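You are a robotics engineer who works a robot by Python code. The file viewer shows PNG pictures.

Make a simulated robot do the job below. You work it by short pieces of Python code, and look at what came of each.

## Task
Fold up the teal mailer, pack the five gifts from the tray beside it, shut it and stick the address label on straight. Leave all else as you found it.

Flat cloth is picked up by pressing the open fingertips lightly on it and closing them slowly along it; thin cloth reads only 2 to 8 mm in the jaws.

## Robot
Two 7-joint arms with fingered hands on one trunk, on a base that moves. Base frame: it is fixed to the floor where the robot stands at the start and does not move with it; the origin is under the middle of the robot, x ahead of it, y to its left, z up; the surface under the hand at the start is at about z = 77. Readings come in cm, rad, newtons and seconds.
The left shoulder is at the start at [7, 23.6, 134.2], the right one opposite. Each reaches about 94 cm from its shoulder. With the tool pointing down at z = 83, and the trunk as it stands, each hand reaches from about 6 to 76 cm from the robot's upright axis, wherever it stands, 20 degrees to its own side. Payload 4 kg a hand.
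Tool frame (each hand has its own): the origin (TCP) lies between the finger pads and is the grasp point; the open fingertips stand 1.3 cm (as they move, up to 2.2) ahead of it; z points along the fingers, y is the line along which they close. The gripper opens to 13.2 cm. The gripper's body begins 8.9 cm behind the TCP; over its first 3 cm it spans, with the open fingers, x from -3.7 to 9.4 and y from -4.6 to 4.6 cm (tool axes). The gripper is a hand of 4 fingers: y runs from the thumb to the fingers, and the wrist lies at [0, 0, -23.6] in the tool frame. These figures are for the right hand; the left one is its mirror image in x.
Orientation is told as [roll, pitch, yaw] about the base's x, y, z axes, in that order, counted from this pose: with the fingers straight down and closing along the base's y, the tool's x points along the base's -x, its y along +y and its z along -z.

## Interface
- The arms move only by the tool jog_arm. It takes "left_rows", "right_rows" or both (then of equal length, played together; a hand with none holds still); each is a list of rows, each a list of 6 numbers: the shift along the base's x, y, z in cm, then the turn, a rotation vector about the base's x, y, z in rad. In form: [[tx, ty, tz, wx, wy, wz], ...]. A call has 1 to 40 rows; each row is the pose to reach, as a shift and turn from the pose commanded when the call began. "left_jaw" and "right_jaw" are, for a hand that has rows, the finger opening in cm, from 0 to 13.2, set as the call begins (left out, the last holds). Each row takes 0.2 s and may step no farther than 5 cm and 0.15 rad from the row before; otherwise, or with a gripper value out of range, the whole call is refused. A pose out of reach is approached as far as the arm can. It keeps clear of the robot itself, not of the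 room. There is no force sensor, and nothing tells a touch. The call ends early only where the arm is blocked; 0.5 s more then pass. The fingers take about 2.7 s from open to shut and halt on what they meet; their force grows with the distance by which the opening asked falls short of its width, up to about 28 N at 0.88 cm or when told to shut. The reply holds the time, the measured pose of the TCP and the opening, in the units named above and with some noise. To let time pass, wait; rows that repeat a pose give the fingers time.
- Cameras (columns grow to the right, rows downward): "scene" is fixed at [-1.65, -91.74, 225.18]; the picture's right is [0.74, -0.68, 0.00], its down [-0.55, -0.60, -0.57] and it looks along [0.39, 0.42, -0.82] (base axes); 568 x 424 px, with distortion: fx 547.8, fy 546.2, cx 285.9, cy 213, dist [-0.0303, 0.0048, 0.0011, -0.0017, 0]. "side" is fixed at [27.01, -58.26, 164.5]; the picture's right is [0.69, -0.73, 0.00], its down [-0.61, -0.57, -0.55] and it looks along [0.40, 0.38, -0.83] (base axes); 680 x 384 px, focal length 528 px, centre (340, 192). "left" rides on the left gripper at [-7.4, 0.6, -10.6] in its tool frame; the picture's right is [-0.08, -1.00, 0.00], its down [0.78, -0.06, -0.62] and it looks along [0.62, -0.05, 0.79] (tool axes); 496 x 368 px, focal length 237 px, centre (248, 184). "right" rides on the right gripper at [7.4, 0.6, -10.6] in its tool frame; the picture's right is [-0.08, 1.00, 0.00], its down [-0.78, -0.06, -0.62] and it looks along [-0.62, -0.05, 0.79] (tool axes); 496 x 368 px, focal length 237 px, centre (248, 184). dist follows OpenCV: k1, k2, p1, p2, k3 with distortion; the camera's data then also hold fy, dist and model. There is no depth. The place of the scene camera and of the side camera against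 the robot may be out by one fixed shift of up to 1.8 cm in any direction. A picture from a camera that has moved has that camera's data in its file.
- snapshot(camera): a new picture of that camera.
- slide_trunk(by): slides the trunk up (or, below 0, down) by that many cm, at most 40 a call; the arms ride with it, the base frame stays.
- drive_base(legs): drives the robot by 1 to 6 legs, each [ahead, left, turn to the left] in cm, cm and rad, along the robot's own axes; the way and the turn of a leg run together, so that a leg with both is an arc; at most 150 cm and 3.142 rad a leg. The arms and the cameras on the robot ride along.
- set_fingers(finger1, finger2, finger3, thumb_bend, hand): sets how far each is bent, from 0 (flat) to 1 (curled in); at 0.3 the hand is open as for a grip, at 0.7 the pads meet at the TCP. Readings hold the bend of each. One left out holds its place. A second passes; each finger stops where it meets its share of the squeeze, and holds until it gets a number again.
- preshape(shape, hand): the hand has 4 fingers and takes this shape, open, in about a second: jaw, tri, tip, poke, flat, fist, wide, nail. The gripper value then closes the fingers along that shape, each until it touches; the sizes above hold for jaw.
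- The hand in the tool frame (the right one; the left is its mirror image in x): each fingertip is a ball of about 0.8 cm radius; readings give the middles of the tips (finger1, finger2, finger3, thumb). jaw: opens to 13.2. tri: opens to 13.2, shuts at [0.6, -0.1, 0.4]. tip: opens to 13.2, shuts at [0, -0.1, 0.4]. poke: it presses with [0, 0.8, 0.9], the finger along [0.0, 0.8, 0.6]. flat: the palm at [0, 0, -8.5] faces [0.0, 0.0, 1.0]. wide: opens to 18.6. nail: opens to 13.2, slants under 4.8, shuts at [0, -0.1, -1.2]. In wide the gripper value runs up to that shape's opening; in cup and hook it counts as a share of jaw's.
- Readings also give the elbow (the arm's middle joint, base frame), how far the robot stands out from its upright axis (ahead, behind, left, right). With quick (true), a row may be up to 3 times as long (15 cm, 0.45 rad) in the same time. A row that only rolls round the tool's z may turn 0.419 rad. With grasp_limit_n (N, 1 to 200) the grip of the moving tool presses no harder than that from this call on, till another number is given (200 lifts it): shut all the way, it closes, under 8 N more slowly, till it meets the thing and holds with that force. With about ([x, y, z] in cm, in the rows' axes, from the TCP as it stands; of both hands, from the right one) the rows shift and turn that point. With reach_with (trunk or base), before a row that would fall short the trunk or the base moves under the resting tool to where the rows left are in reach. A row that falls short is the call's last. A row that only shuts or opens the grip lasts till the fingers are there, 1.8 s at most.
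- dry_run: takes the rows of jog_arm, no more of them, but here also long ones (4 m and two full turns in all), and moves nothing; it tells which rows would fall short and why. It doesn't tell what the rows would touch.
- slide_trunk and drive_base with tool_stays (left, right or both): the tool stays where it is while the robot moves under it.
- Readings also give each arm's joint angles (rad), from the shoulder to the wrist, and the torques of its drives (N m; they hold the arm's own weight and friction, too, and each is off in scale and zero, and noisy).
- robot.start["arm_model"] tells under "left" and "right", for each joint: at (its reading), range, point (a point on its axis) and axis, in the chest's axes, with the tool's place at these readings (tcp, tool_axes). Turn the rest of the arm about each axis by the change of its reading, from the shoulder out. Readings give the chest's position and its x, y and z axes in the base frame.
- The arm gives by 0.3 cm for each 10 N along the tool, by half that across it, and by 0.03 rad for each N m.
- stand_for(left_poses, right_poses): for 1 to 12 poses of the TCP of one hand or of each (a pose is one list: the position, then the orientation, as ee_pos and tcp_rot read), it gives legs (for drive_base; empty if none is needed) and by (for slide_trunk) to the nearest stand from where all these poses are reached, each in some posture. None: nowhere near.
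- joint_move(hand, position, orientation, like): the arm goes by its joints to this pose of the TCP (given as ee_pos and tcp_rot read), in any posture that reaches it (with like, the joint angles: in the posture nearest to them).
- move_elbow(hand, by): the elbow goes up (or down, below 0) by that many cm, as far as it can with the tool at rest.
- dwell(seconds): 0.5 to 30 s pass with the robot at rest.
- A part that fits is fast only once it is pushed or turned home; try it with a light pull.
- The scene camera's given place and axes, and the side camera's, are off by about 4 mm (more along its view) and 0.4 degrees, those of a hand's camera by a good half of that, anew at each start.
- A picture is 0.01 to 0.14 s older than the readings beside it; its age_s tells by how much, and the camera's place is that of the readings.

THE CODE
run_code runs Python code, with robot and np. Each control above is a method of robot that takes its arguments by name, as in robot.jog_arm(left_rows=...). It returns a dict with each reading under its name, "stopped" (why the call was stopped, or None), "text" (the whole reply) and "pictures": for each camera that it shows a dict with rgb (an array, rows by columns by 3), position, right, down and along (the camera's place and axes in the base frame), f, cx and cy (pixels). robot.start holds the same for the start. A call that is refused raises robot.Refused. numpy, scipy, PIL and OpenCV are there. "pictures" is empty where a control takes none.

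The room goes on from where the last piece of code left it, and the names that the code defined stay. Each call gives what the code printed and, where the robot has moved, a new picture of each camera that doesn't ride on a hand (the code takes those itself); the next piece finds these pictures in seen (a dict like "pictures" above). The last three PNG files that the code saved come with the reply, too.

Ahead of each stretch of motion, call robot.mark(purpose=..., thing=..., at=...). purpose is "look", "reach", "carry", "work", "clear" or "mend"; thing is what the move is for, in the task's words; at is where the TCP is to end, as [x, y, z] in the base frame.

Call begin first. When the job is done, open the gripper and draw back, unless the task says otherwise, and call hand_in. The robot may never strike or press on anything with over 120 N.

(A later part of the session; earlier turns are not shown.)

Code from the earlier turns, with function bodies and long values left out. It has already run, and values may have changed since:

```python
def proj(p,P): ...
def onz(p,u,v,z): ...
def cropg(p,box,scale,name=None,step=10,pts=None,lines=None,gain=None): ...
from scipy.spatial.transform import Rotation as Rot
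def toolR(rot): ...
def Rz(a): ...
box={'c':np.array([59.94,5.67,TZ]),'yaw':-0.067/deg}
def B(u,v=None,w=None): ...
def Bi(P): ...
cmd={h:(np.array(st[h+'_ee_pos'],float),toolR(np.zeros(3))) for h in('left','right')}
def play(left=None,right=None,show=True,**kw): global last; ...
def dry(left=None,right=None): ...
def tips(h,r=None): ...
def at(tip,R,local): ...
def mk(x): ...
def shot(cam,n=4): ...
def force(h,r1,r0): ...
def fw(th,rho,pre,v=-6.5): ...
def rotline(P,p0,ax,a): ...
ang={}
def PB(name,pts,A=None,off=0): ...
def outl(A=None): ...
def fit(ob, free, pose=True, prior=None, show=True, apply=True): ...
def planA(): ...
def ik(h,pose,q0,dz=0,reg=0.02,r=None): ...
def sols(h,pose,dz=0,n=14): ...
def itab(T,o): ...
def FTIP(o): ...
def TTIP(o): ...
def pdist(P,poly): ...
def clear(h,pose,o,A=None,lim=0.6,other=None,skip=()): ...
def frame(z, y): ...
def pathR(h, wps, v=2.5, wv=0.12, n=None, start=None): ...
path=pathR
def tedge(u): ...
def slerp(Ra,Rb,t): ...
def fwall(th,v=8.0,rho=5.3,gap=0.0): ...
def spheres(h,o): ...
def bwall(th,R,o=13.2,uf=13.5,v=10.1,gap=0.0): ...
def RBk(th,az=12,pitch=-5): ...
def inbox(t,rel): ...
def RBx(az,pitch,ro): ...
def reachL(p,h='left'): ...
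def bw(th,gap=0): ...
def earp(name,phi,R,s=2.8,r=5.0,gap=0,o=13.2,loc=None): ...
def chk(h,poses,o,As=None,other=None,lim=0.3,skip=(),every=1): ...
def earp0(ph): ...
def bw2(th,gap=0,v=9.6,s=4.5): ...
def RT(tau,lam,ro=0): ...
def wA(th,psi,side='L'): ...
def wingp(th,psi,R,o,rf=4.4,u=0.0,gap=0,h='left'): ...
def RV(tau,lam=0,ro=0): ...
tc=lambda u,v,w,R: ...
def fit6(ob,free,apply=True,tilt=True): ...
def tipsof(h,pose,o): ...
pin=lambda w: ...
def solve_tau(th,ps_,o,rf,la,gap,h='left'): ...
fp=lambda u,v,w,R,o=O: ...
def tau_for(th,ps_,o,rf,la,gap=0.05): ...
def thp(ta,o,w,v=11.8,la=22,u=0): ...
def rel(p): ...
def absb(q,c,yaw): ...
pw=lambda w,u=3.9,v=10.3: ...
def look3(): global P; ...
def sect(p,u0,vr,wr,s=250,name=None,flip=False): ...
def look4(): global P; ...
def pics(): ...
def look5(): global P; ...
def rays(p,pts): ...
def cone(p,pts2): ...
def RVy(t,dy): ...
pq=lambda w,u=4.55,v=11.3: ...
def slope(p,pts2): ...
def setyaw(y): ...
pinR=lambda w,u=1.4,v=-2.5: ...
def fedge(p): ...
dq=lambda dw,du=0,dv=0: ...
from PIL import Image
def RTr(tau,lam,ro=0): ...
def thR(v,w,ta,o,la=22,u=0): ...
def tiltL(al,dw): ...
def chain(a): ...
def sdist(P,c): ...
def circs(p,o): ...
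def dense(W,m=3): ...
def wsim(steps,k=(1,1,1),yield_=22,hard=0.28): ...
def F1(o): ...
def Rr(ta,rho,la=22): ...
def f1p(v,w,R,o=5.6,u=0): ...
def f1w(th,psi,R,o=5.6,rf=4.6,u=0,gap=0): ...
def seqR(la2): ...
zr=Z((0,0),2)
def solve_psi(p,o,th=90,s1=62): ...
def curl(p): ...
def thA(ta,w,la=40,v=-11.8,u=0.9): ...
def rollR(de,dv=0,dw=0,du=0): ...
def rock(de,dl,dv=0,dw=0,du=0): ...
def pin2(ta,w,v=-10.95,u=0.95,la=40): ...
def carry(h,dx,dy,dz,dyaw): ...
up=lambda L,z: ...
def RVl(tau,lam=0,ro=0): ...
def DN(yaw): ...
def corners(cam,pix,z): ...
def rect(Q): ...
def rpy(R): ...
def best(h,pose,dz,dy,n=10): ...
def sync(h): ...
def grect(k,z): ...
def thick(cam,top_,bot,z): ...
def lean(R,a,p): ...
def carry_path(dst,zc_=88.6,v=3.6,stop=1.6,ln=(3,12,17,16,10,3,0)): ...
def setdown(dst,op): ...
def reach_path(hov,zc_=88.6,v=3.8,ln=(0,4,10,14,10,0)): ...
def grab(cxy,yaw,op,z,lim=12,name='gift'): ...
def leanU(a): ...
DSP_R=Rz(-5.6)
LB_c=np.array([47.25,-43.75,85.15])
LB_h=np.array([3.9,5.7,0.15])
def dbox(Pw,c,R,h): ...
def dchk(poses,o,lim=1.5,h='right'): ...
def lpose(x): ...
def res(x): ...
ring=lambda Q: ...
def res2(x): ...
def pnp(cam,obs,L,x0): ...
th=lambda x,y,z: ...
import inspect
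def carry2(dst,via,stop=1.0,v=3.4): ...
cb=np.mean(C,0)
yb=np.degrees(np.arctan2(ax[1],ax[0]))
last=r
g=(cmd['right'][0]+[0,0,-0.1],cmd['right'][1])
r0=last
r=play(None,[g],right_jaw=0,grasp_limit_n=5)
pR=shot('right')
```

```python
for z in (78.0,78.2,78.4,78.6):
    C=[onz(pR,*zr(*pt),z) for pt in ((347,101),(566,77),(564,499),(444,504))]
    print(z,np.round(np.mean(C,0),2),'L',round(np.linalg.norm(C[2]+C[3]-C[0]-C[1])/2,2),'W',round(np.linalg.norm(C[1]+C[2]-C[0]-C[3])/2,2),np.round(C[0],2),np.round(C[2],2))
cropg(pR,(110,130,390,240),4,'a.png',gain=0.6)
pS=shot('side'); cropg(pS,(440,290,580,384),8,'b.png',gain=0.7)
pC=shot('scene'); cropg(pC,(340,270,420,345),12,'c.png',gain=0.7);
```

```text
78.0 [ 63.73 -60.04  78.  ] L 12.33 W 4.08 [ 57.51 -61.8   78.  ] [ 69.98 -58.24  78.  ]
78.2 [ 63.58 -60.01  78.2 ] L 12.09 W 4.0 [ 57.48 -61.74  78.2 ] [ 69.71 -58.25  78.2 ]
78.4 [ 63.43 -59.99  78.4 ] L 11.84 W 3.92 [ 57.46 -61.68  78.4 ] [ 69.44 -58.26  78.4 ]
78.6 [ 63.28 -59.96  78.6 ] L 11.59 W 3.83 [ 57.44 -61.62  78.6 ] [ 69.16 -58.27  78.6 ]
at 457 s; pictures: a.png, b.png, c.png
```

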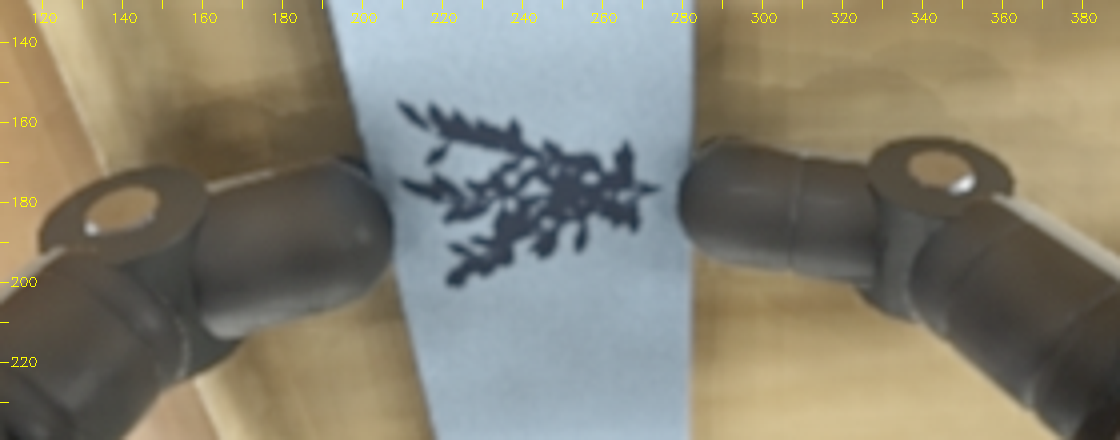

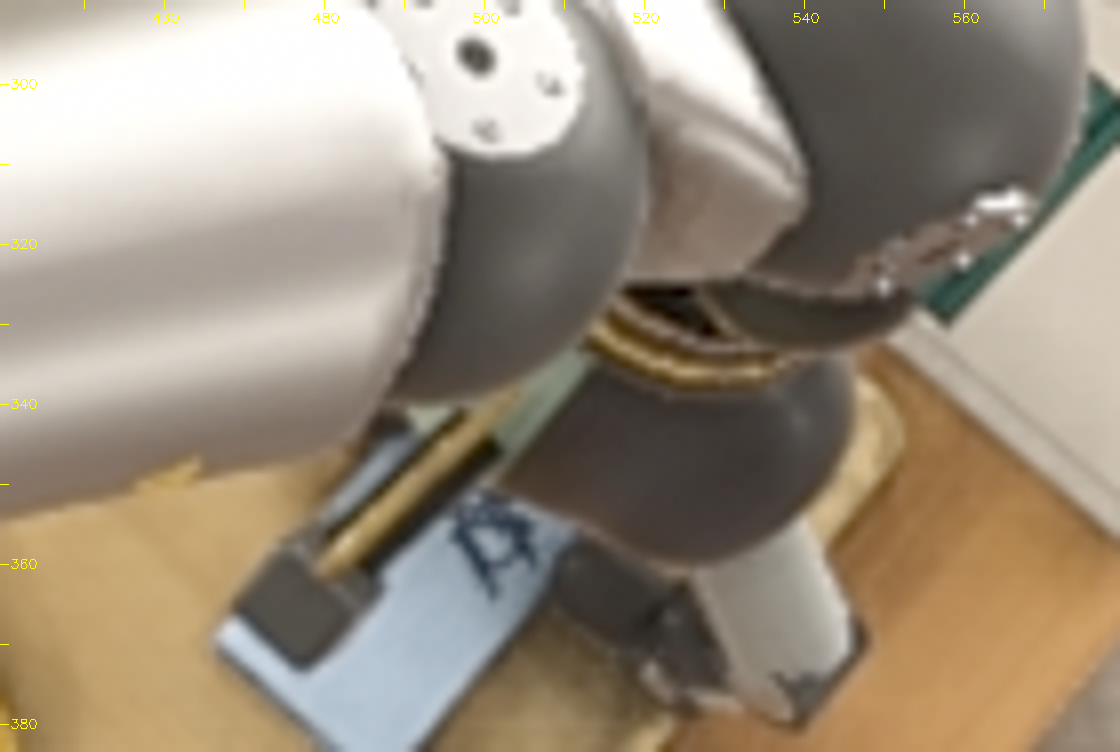

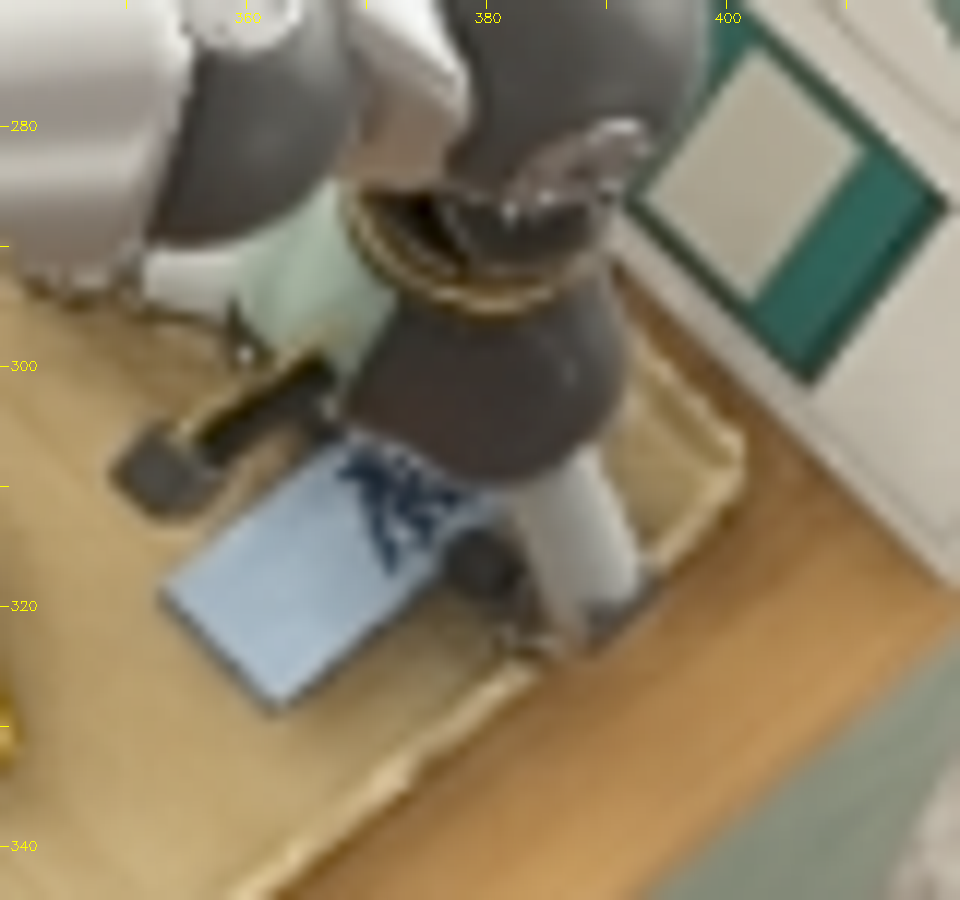

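```python
robot.mark(purpose='carry',thing='blue gift into the mailer',at=[52.3,-9.2,79.3])
p0,R0_=cmd['right']
r=play(None,[(p0+[0,0,z],R0_) for z in (0.5,1.2,2.0)]); print(r['right_width'],r['right_fingertips'])
pR=shot('right'); Image.fromarray(pR['rgb']).resize((992,736),Image.BICUBIC).save('a.png')
```

```text
right pos [ 63.53 -59.57  79.05] err [ 0.16  0.15 -0.2 ] roterr [-0.004  0.002  0.003] w 3.21 box [ 10.12 -52.82   1.95]
   q [0.813, 0.372, 0.351, 0.618, 0.005, -1.501, -2.039] tau [21.5, 7.96, 1.03, 6.59, 0.26, -0.37, 0.02]
['clock: 457.8', "right joints allow a turn about the tool's z of: [5.76, -1.745]"]
3.21 [[2.26, 9.16, -0.31], [-0.01, 2.38, -1.13], [-2.29, 9.07, -0.29], [-0.01, -2.69, -1.19]]
at 458 s; pictures: scene, side, a.png
```

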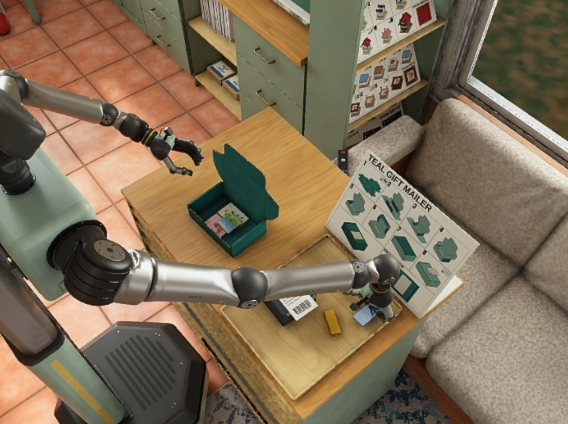

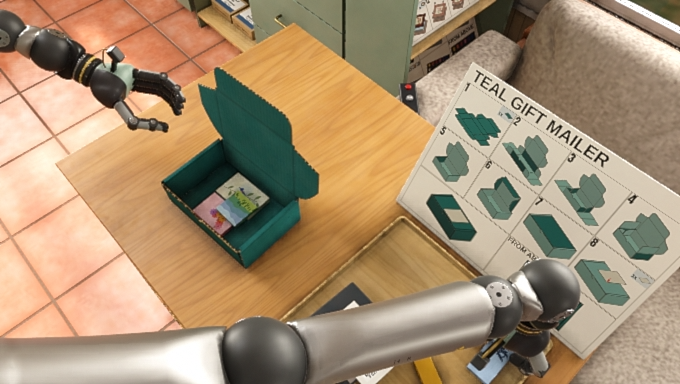

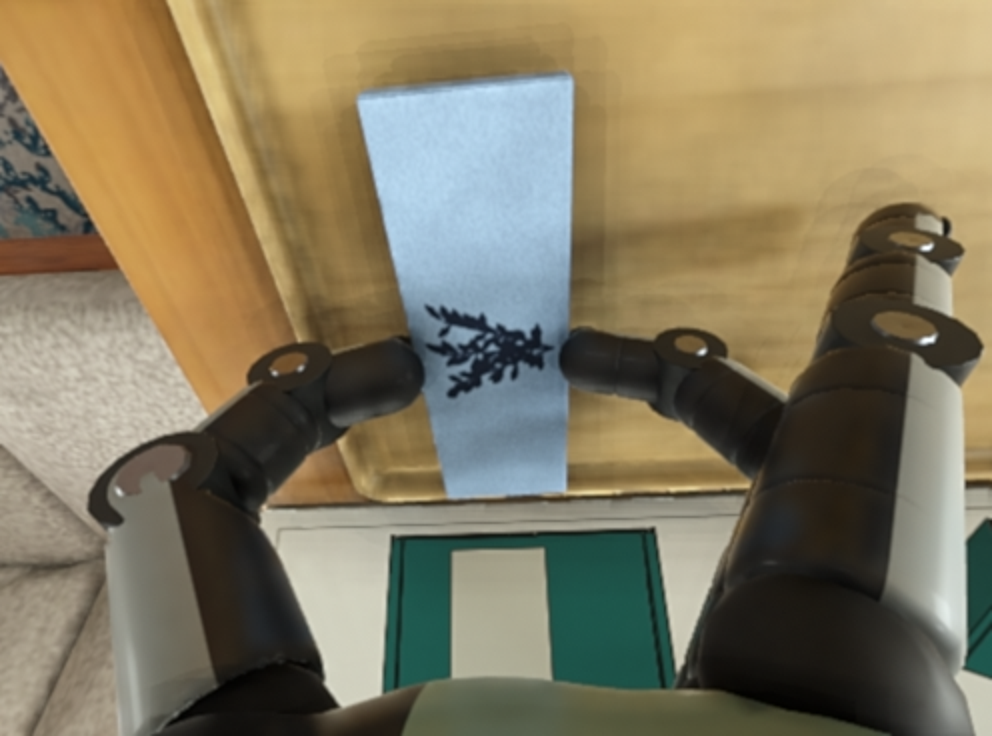

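```python
from scipy.optimize import least_squares
def gpose(p,px,L,W,guess):
    px=np.array(px,float); M=np.array([[-L/2,-W/2,0],[-L/2,W/2,0],[L/2,W/2,0],[L/2,-W/2,0]])
    f=lambda x:(proj(p,x[:3]+Rot.from_rotvec(x[3:]).apply(M))-px).ravel()
    s=least_squares(f,guess); return s.x,np.abs(s.fun).max()
P=np.array(last['right_ee_pos']); Rm=toolR(last['right_tcp_rot'])
x,e=gpose(pR,[zr(*q) for q in ((358,99),(572,75),(566,492),(447,498))],11.93,3.95,[63.5,-59.7,80,0,0,-0.05])
print(x[:3],np.degrees(x[3:]),e); print('top centre in tool',Rm.T@(x[:3]-P))
pL=shot('left'); Image.fromarray(cropg(pL,(0,0,496,368),2,None,step=None,lines=outl(ang))).save('a.png')
pS=shot('side'); cropg(pS,(150,50,340,280),4,'b.png',lines=outl(ang)); print(ang)
```

```text
[ 63.469 -59.672  79.589] [-0.875 -0.35  -2.312] 0.966057045992244
top centre in tool [ 0.058 -0.107 -0.538]
{'F': 87.2, 'eFR': 90, 'eFL': 90, 'sL': 82, 'iL': 98, 'Bk': 87, 'lid': -3.3, 'dL': 1, 'dR': 0, 'eBL': 90, 'eBR': 90, 'oL': 90, 'oR': 90, 'sR': 88, 'iR': 92}
at 458 s; pictures: a.png, b.png
```

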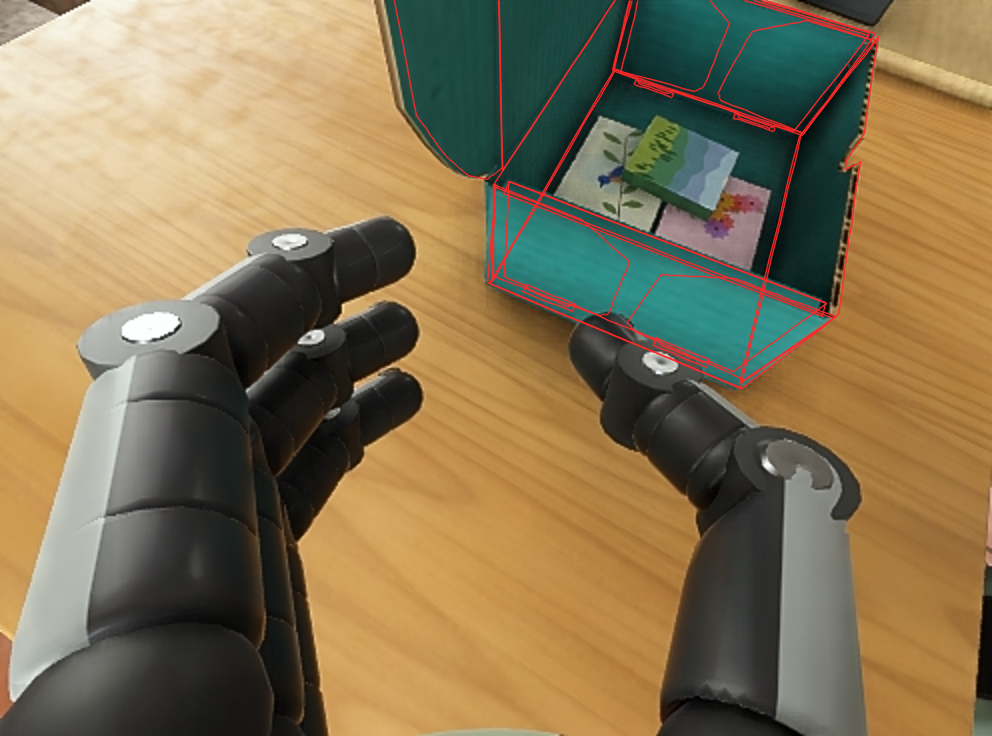

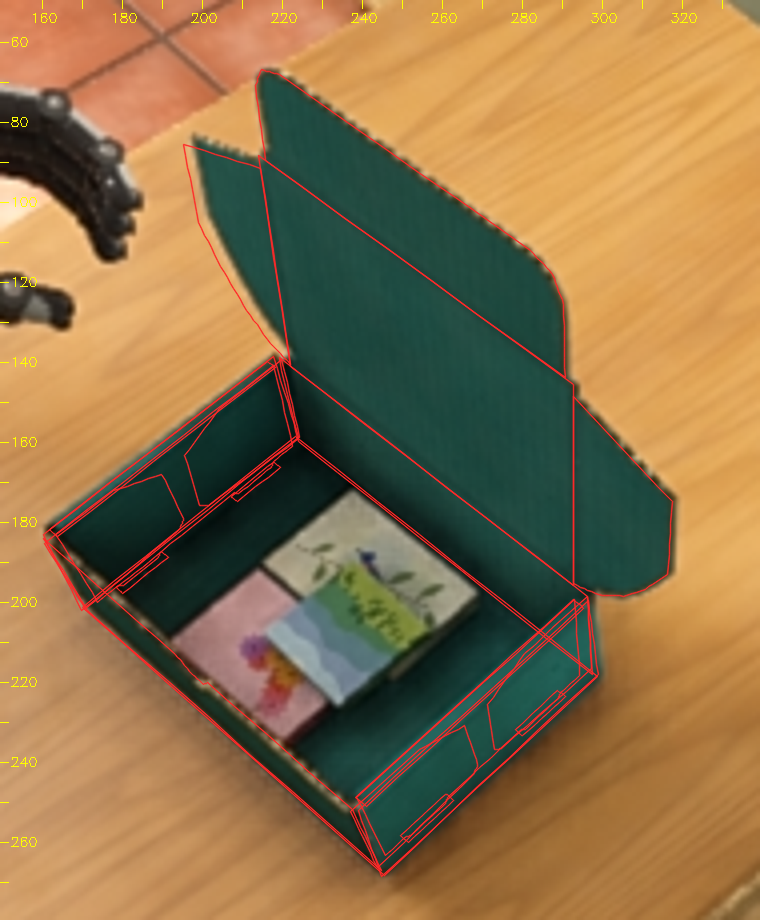

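```python
def locx(px,xl):
    o=np.array(pR['position']); d=onz(pR,*zr(*px),70.0)-o
    ol=Rm.T@(o-P); dl=Rm.T@d; t=(xl-ol[0])/dl[0]; return (ol+t*dl).round(2)
print('now: thumb j3',locx((289,362),1.0),'j2',locx((150,470),1.15),' f2 j3',locx((690,343),0.9),'f1 j3',locx((911,238),3.2),'f1 j2',locx((906,327),3.3))
print('open4.8: thumb j3',locx((260,368),1.0),'j2',locx((122,482),1.15),' f2 j3',locx((731,349),0.9),'f1 j3',locx((985,248),3.2),'f1 j2',locx((955,338),3.3))
print(spheres('right',4.0))
```

```text
now: thumb j3 [ 1.   -4.73 -1.78] j2 [ 1.15 -6.07 -5.  ]  f2 j3 [ 0.9   4.4  -1.85] f1 j3 [ 3.2   7.93 -2.13] f1 j2 [ 3.3   5.89 -5.04]
open4.8: thumb j3 [ 1.   -5.35 -1.94] j2 [ 1.15 -6.43 -5.24]  f2 j3 [ 0.9   5.18 -2.16] f1 j3 [ 3.2   8.78 -2.72] f1 j2 [ 3.3   6.31 -5.35]
(['f1prox', 'f1prox', 'f1prox', 'f1prox', 'f1mid', 'f1mid', 'f1mid', 'f1mid', 'f1dist', 'f1dist', 'f1dist', 'f1dist', 'f1tip', 'f2prox', 'f2prox', 'f2prox', 'f2prox', 'f2mid', 'f2mid', 'f2mid', 'f2mid', 'f2dist', 'f2dist', 'f2dist', 'f2dist', 'f2tip', 'f3prox', 'f3prox', 'f3prox', 'f3prox', 'f3mid', 'f3mid', 'f3mid', 'f3mid', 'f3dist', 'f3dist', 'f3dist', 'f3dist', 'f3tip', 'thprox', 'thprox', 'thprox', 'thprox', 'thmid', 'thmid', 'thmid', 'thmid', 'thdist', 'thdist', 'thdist', 'thdist', 'thtip', 'body', 'body', 'body', 'body', 'body', 'body', 'body', 'body', 'body', 'body', 'body', 'body', 'body', 'wrist', 'wrist', 'cam', 'cam', 'body', 'stub', 'stub'], array([[  2.3  ,   2.6  ,  -8.9  ,   1.1  ],
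       [  2.3  ,   3.183,  -7.798,   1.088],
       [  2.3  ,   3.765,  -6.697,   1.075],
       [  2.3  ,   4.348,  -5.595,   1.062],
       [  2.3  ,   4.93 ,  -4.494,   1.05 ],
       [  2.3  ,   4.717,  -3.699,   1.008],
       [  2.3  ,   4.504,  -2.905,   0.965],
       [  2.3  ,   4.292,  -2.111,   0.923],
       [  2.3  ,   4.079,  -1.316,   0.88 ],
       [  2.3  ,   3.753,  -0.861,   0.86 ],
       [  2.3  ,   3.426,  -0.405,   0.84 ],
       [  2.3  ,   3.1  ,   0.051,   0.82 ],
       [  2.3  ,   2.774,   0.506,   0.8  ],
       [  0.   ,   2.6  ,  -8.9  ,   1.1  ],
       [  0.   ,   3.183,  -7.798,   1.088],
       [  0.   ,   3.765,  -6.697,   1.075],
       [  0.   ,   4.348,  -5.595,   1.062],
       [  0.   ,   4.93 ,  -4.494,   1.05 ],
       [  0.   ,   4.717,  -3.699,   1.008],
       [  0.   ,   4.504,  -2.905,   0.965],
       [  0.   ,   4.292,  -2.111,   0.923],
       [  0.   ,   4.079,  -1.316,   0.88 ],
       [  0.   ,   3.753,  -0.861,   0.86 ],
       [  0.   ,   3.426,  -0.405,   0.84 ],
       [  0.   ,   3.1  ,   0.051,   0.82 ],
       [  0.   ,   2.774,   0.506,   0.8  ],
       [ -2.3  ,   2.6  ,  -8.9  ,   1.1  ],
       [ -2.3  ,   3.183,  -7.798,   1.088],
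       [ -2.3  ,   3.765,  -6.697,   1.075],
       [ -2.3  ,   4.348,  -5.595,   1.062],
       [ -2.3  ,   4.93 ,  -4.494,   1.05 ],
       [ -2.3  ,   4.717,  -3.699,   1.008],
       [ -2.3  ,   4.504,  -2.905,   0.965],
       [ -2.3  ,   4.292,  -2.111,   0.923],
       [ -2.3  ,   4.079,  -1.316,   0.88 ],
       [ -2.3  ,   3.753,  -0.861,   0.86 ],
       [ -2.3  ,   3.426,  -0.405,   0.84 ],
       [ -2.3  ,   3.1  ,   0.051,   0.82 ],
       [ -2.3  ,   2.774,   0.506,   0.8  ],
       [  0.   ,  -3.2  ,  -9.   ,   1.25 ],
       [  0.   ,  -3.747,  -7.834,   1.225],
       [  0.   ,  -4.294,  -6.669,   1.2  ],
       [  0.   ,  -4.841,  -5.503,   1.175],
       [  0.   ,  -5.388,  -4.337,   1.15 ],
       [  0.   ,  -4.975,  -3.597,   1.1  ],
       [  0.   ,  -4.562,  -2.857,   1.05 ],
       [  0.   ,  -4.15 ,  -2.117,   1.   ],
       [  0.   ,  -3.737,  -1.378,   0.95 ],
       [  0.   ,  -3.543,  -0.928,   0.93 ],
       [  0.   ,  -3.349,  -0.479,   0.91 ],
       [  0.   ,  -3.155,  -0.029,   0.89 ],
       [  0.   ,  -2.961,   0.42 ,   0.87 ],
       [ -1.6  ,  -2.3  , -10.8  ,   2.3  ],
       [ -1.6  ,  -2.3  , -13.   ,   2.3  ],
       [ -1.6  ,   0.   , -10.8  ,   2.3  ],
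       [ -1.6  ,   0.   , -13.   ,   2.3  ],
       [ -1.6  ,   2.3  , -10.8  ,   2.3  ],
       [ -1.6  ,   2.3  , -13.   ,   2.3  ],
       [  1.6  ,  -2.3  , -10.8  ,   2.3  ],
       [  1.6  ,  -2.3  , -13.   ,   2.3  ],
       [  1.6  ,   0.   , -10.8  ,   2.3  ],
       [  1.6  ,   0.   , -13.   ,   2.3  ],
       [  1.6  ,   2.3  , -10.8  ,   2.3  ],
       [  1.6  ,   2.3  , -13.   ,   2.3  ],
       [  0.   ,   0.   , -16.   ,   3.8  ],
       [  0.   ,   0.   , -19.   ,   4.   ],
       [  0.   ,   0.   , -23.6  ,   5.3  ],
       [  7.6  ,   0.6  , -11.2  ,   2.1  ],
       [  5.5  ,   0.6  , -13.   ,   1.2  ],
       [ -3.2  ,   2.5  , -11.5  ,   1.4  ],
       [ -4.8  ,   1.   , -12.2  ,   1.4  ],
       [ -4.8  ,   1.   , -13.6  ,   1.4  ]]))
at 458 s; pictures: none, as the robot has not moved
```

```python
gl=Rm.T@(x[:3]-P); Rgl=Rm.T@Rot.from_rotvec(x[3:]).as_matrix()   # gift top frame in tool
yb=np.degrees(x[5]); Rd=Rz(box['yaw']-yb)@cmd['right'][1]
dst=at(B([0.15,-1.9,2.05+0.75]),Rd,gl); print(dst[0])
def gpts(p,R): return np.array([p+R@(gl+Rgl@[a,b,-0.75]) for a in(-6,6) for b in(-2,2)])
p0,R0_=cmd['right']
def mk(ln):
    W=[((63.0,-57.5,82.5),0.1),((61.5,-50,86.6),0.3),((56.5,-38,87.9),0.6),((51.3,-25.5,87.5),0.9),((51.4,-14.5,86.6),1),((51.9,-9.2,85.3),1)]
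    return path('right',[(np.array(p,float),lean(slerp(R0_,Rd,s),a,p)) for (p,s),a in zip(W,ln)],v=3.0,wv=0.06)
for ln in ((0,0,0,0,0,0),(3,8,10,10,8,5),(4,11,14,13,11,8)):
    cp=mk(ln); print(ln,len(cp)); dry(None,cp)
```

```text
[52.243 -8.834 79.362]
(0, 0, 0, 0, 0, 0) 22
right hand would fall short: row 9, 10, 11, 12, 13, 14, 15, 16, 17, 18, 19, 20, 21, 22 (row 9: joint 6 at its end (1 is at the shoulder); short by 1.8 cm and 0.0 rad; another posture of the arm reaches the last pose; with reach_with the robot looks for a place from which the rows are in reach)
right fingertips at the last pose, as now bent (base frame): [[49.6, 0.1, 85.5], [52.0, -6.7, 86.3], [54.2, 0.1, 85.5], [52.2, -11.8, 86.4]]
(3, 8, 10, 10, 8, 5) 22
every row is in reach
right fingertips at the last pose, as now bent (base frame): [[49.5, 0.1, 85.7], [52.0, -6.7, 86.4], [54.1, 0.1, 86.0], [52.1, -11.8, 86.3]]
(4, 11, 14, 13, 11, 8) 22
every row is in reach
right fingertips at the last pose, as now bent (base frame): [[49.5, 0.1, 85.7], [51.9, -6.7, 86.4], [54.1, 0.1, 86.3], [52.0, -11.8, 86.3]]
at 458 s; pictures: scene, side
```

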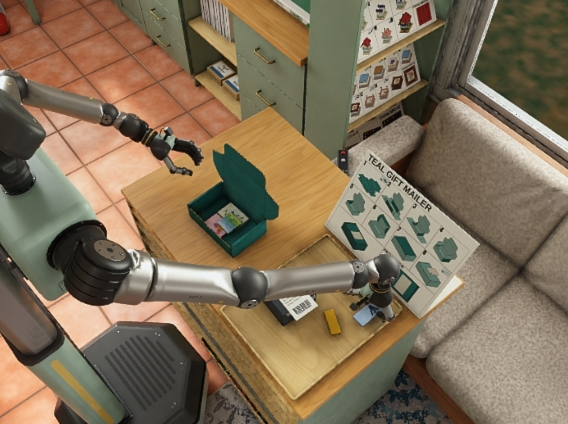

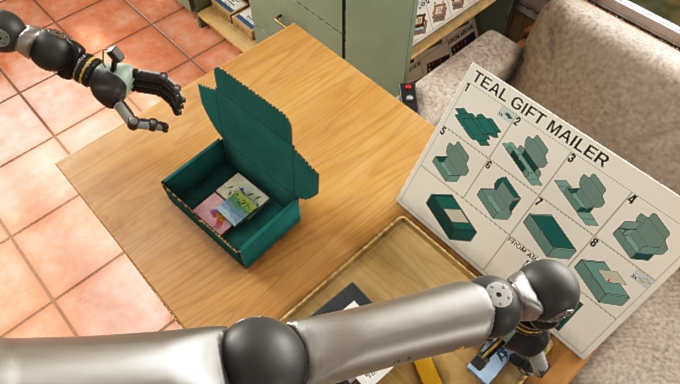

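```python
cp=mk((3,8,10,10,8,5))
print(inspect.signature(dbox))
for i,(p,R) in enumerate(cp):
    G=np.array([p+R@(gl+Rgl@[a,b,-0.75]) for a in np.linspace(-6,6,9) for b in(-2,2)])
    Fi=np.array([p+R@np.array(q) for q in ([2.3,9.1,-0.3],[-2.3,9.1,-0.3])])
    Gb=np.array([Bi(q) for q in G]); Fb=np.array([Bi(q) for q in Fi])
    print(i,p.round(1),'label',dbox(G,LB_c,DSP_R,LB_h).min().round(1),'u',Gb[:,0].min().round(1),Gb[:,0].max().round(1),'v',Gb[:,1].min().round(1),Gb[:,1].max().round(1),'w',Gb[:,2].min().round(1),'idle',Fb[1].round(1))
dn=path('right',[(dst[0]+[0,0,2.5],Rd),dst],n=5,start=cp[-1]); dry(None,cp+dn)
```

```text
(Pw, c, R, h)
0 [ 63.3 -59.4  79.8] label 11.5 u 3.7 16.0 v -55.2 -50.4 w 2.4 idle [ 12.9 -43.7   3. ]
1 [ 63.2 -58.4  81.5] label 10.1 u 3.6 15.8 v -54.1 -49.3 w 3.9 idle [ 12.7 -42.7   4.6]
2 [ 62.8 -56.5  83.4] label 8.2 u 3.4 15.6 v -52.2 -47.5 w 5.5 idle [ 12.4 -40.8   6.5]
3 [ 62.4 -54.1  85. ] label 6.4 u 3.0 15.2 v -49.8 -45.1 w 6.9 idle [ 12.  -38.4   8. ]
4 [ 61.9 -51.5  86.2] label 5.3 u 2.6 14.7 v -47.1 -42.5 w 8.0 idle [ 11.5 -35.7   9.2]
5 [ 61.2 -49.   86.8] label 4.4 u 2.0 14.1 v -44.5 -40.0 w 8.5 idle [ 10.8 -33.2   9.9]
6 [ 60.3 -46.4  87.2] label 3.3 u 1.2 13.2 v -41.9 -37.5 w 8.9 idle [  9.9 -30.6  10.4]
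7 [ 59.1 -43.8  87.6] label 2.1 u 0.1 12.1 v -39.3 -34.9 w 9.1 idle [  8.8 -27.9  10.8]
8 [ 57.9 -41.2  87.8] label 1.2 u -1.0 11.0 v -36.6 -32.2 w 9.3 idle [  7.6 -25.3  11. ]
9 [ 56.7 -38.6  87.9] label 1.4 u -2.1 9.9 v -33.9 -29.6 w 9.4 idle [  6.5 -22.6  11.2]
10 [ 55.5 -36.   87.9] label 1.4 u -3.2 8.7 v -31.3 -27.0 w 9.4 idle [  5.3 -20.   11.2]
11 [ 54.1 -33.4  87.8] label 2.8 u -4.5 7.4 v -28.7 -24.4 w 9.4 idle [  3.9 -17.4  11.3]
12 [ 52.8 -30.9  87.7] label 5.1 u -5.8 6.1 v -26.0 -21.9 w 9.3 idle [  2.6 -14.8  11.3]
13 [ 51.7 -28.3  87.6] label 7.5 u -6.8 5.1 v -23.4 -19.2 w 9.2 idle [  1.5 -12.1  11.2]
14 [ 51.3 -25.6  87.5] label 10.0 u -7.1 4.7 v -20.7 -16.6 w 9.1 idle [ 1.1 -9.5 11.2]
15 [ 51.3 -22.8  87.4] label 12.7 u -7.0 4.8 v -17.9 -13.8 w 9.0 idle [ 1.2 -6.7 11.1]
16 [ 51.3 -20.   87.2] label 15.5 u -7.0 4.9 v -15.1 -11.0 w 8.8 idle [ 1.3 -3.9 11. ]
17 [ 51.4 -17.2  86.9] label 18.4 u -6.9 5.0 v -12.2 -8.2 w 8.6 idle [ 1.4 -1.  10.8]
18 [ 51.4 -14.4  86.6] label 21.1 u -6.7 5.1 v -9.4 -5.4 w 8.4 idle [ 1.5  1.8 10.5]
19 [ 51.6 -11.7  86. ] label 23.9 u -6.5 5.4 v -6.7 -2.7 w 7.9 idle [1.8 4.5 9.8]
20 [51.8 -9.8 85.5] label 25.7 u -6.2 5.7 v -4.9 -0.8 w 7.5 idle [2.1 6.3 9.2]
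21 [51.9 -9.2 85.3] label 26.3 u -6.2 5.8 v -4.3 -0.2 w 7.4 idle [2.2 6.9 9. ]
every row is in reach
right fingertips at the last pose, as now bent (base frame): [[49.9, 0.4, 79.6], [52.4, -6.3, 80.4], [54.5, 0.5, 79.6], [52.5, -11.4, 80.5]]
at 458 s; pictures: scene, side
```

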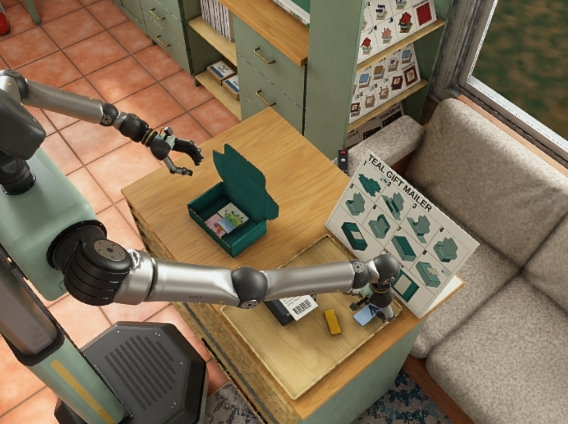

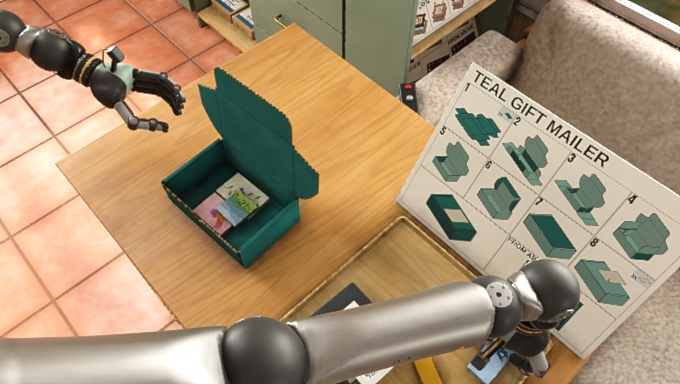

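```python
robot.mark(purpose='carry',thing='blue gift into the mailer',at=[float(x) for x in dst[0]])
r=play(None,cp); print(r['right_width'],r['right_fingertips'])
pR=shot('right'); Image.fromarray(cropg(pR,(0,0,496,368),2,None,step=None,lines=outl(ang))).save('a.png')
pL=shot('left'); cropg(pL,(200,0,496,220),3,'b.png',lines=outl(ang));
```

```text
right pos [52.1  -9.14 85.04] err [ 0.2   0.06 -0.26] roterr [-0.004  0.007  0.006] w 3.21 box [ 0.06 -2.1   7.94]
   q [0.305, -0.075, -0.473, 1.726, 0.234, -1.95, -1.337] tau [14.09, -6.56, 2.05, 6.56, 0.31, -0.4, 0.03]
['clock: 463.0', "right joints allow a turn about the tool's z of: [4.538, -0.698]"]
3.21 [[2.26, 9.16, -0.31], [-0.01, 2.38, -1.13], [-2.29, 9.07, -0.29], [-0.01, -2.69, -1.19]]
at 463 s; pictures: scene, side, a.png, b.png
```

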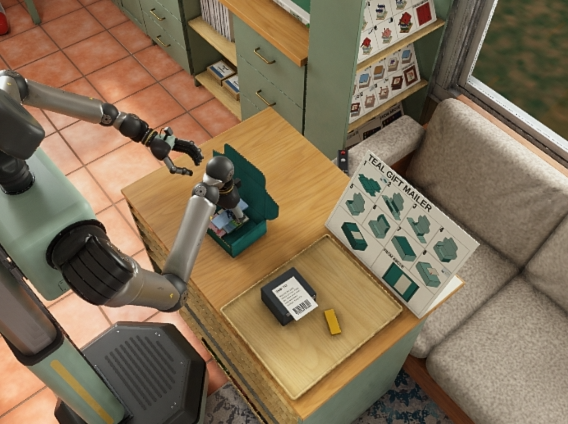

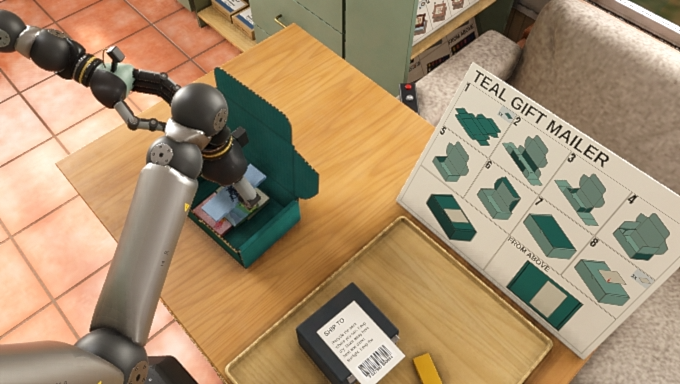

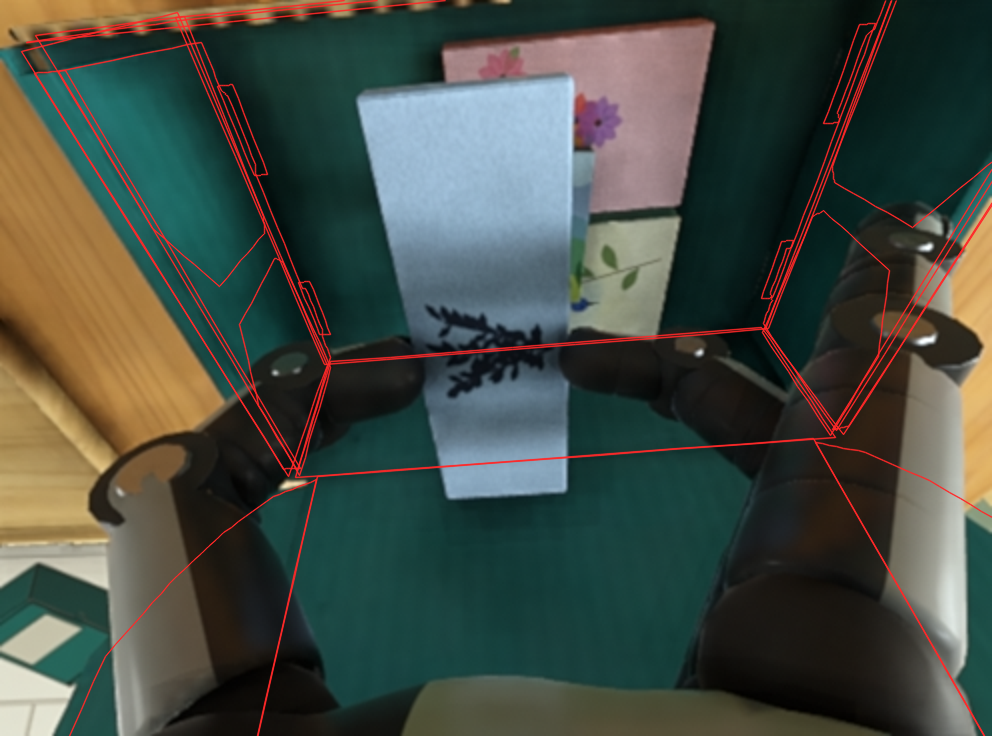

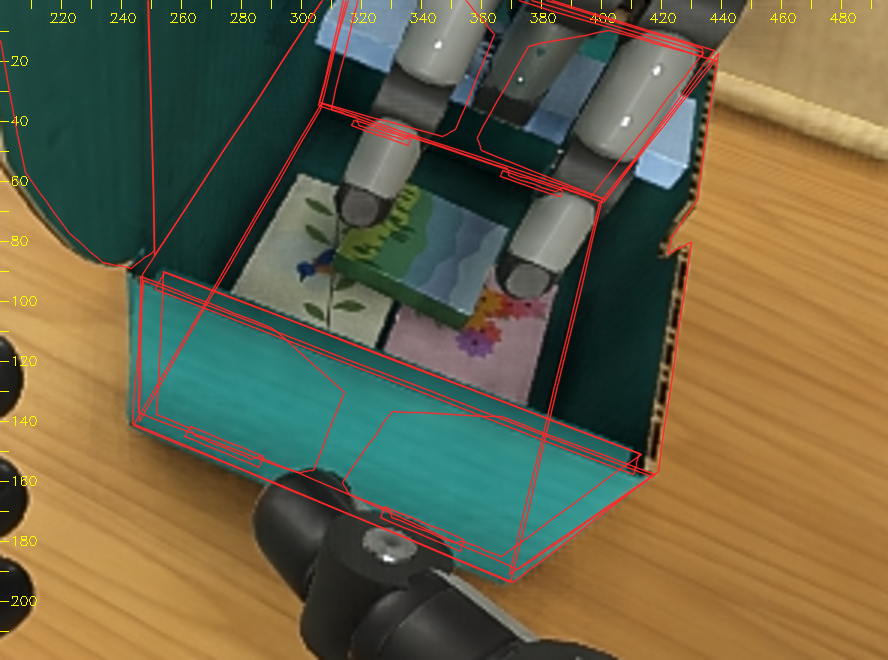

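```python
err=np.array(last['right_ee_pos'])-cmd['right'][0]; e=np.array([err[0],err[1],0])
g=(dst[0]-e+[0,0,0.05],Rd)
dn=path('right',[(np.r_[g[0][0]-0.08,g[0][1]-0.1,82.6],lean(Rd,2,g[0])),g],n=7); r0=last
r=play(None,dn); print(r['right_width'],r['right_fingertips']); print(force('right',r,r0).round(1))
pR=shot('right'); Image.fromarray(cropg(pR,(0,0,496,368),2,None,step=None,lines=outl(ang))).save('a.png')
pL=shot('left'); cropg(pL,(240,10,460,180),4,'b.png');
```

```text
right pos [52.43 -8.78 79.63] err [0.39 0.11 0.22] roterr [ 0.001 -0.002  0.004] w 3.29 box [ 0.4  -1.74  2.53]
   q [0.311, -0.108, -0.456, 1.541, 0.213, -1.861, -1.335] tau [11.59, -5.95, 1.1, 4.41, 0.23, -0.59, 0.03]
['clock: 464.7', "right joints allow a turn about the tool's z of: [4.887, -0.524]"]
3.29 [[2.26, 9.16, -0.31], [-0.01, 2.38, -1.13], [-2.29, 9.07, -0.29], [-0.01, -2.69, -1.19]]
[ 0.9 -0.8  5.2]
at 465 s; pictures: scene, side, a.png, b.png
```

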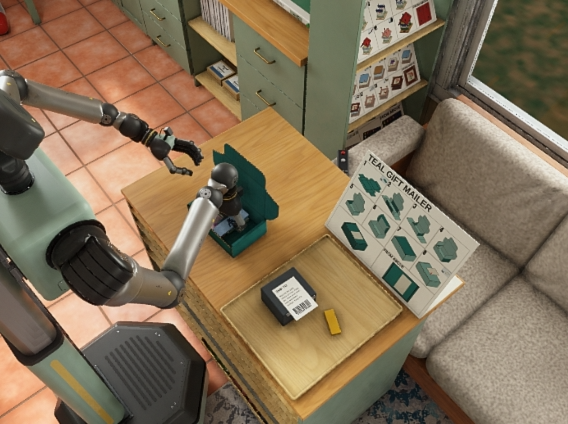

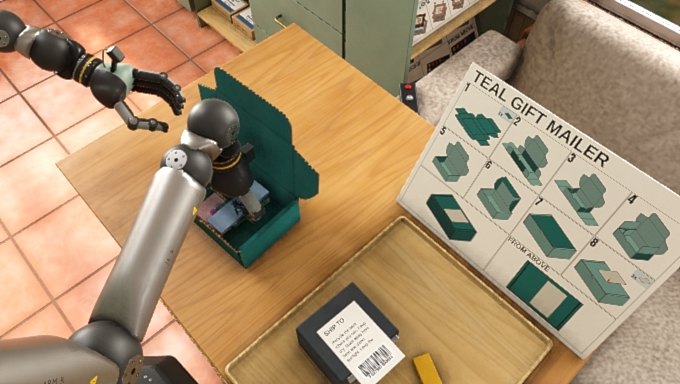

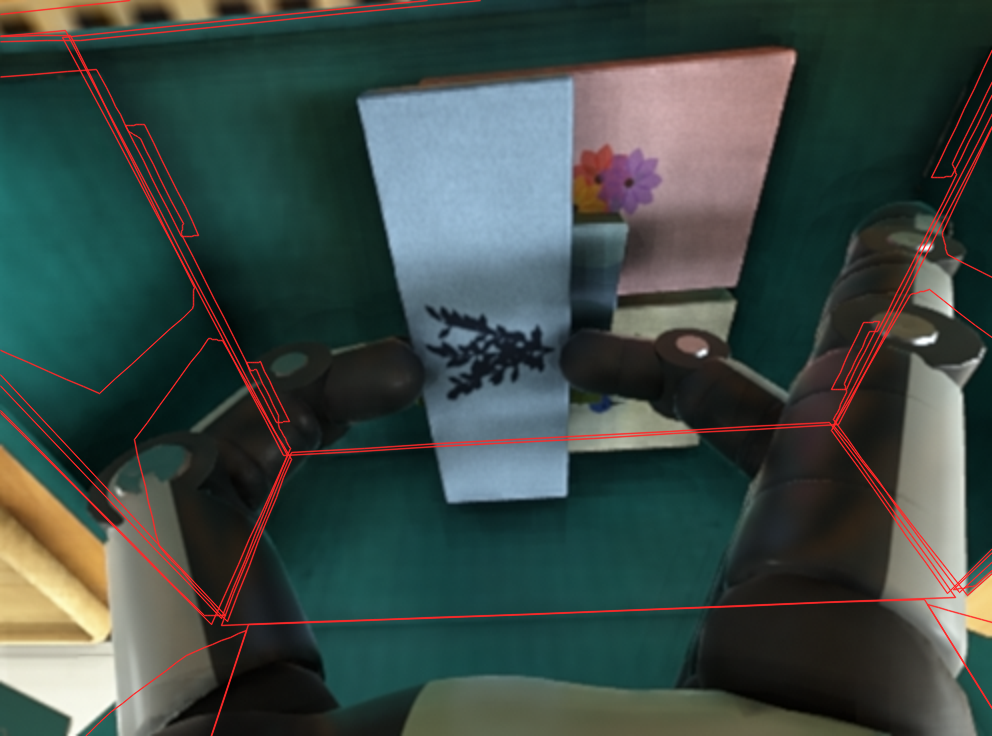

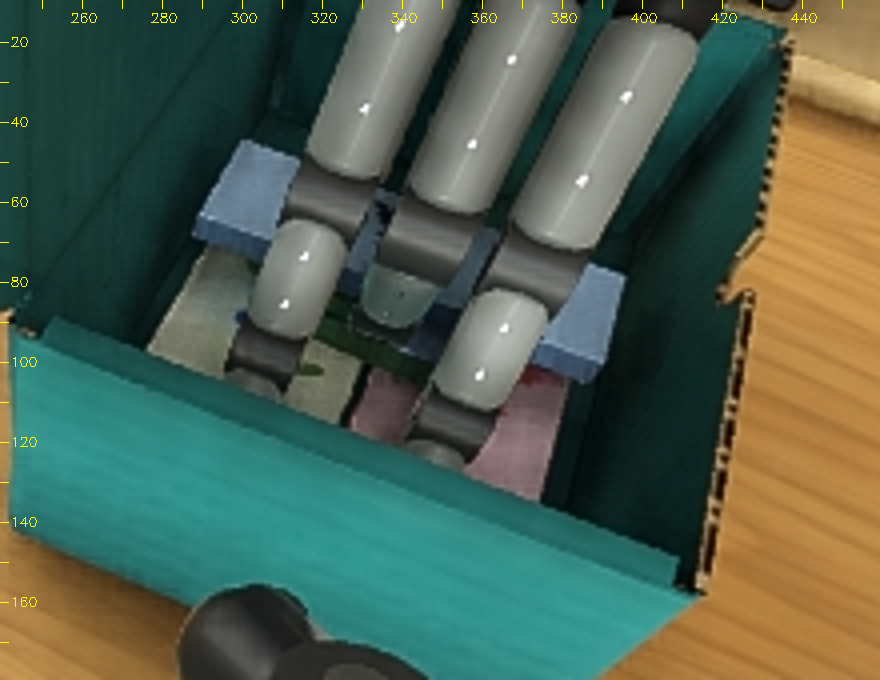

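```python
robot.mark(purpose='clear',thing='blue gift in the mailer',at=[52.0,-9.0,87.0])
r=play(None,[cmd['right']],right_jaw=4.3,grasp_limit_n=20,show=False); print(r['right_width'],r['right_fingertips'])
_sph=spheres; SHP={'left':'jaw','right':'nail'}
def spheres(h,o):
    nm,S=_sph(h,o)
    if SHP[h]!='nail': return nm,S
    S=S.copy(); nm=list(nm); d=(o-4.8)/2
    def chain(i0,x,pts,rad):
        pts=np.array(pts,float); k=0
        for a in range(3):
            for t in np.arange(4)/4:
                S[i0+k,1:3]=pts[a]+(pts[a+1]-pts[a])*t; k+=1
        S[i0+12,1:3]=pts[3]
    idle=[(2.6,-8.9),(6.3,-5.35),(8.8,-2.7),(10.3,-1.0)] if o>3.5 else [(2.6,-8.9),(6.0,-5.1),(8.2,-2.3),(9.6,-0.3)]
    chain(0,2.3,idle,0); chain(26,-2.3,idle,0)
    chain(13,0,[(2.6,-8.9),(6.0+0.5*d,-5.3),(5.2+d,-2.1),(3.15+d,-1.1)],0)
    chain(39,0,[(-3.2,-9.0),(-6.45-0.5*d,-5.2),(-5.35-d,-1.95),(-3.4-d,-1.15)],0)
    return nm,S
pC=shot('scene'); pS=shot('side')
YC=np.array([52.35,-54.45]); yy=-118
yr=[np.r_[YC,78.55]+Rz(yy)@np.array([a*3.75,b*1.375,0]) for a,b in((-1,-1),(-1,1),(1,1),(1,-1),(-1,-1))]
cropg(pC,(280,270,370,350),10,'a.png',lines=[yr])
pR=shot('right'); Image.fromarray(pR['rgb']).resize((992,736),Image.BICUBIC).save('b.png')
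```

```text
4.26 [[2.34, 10.02, -0.94], [0.04, 2.97, -1.07], [-2.25, 9.64, -0.73], [0.0, -3.21, -1.3]]
at 466 s; pictures: scene, side, a.png, b.png
```

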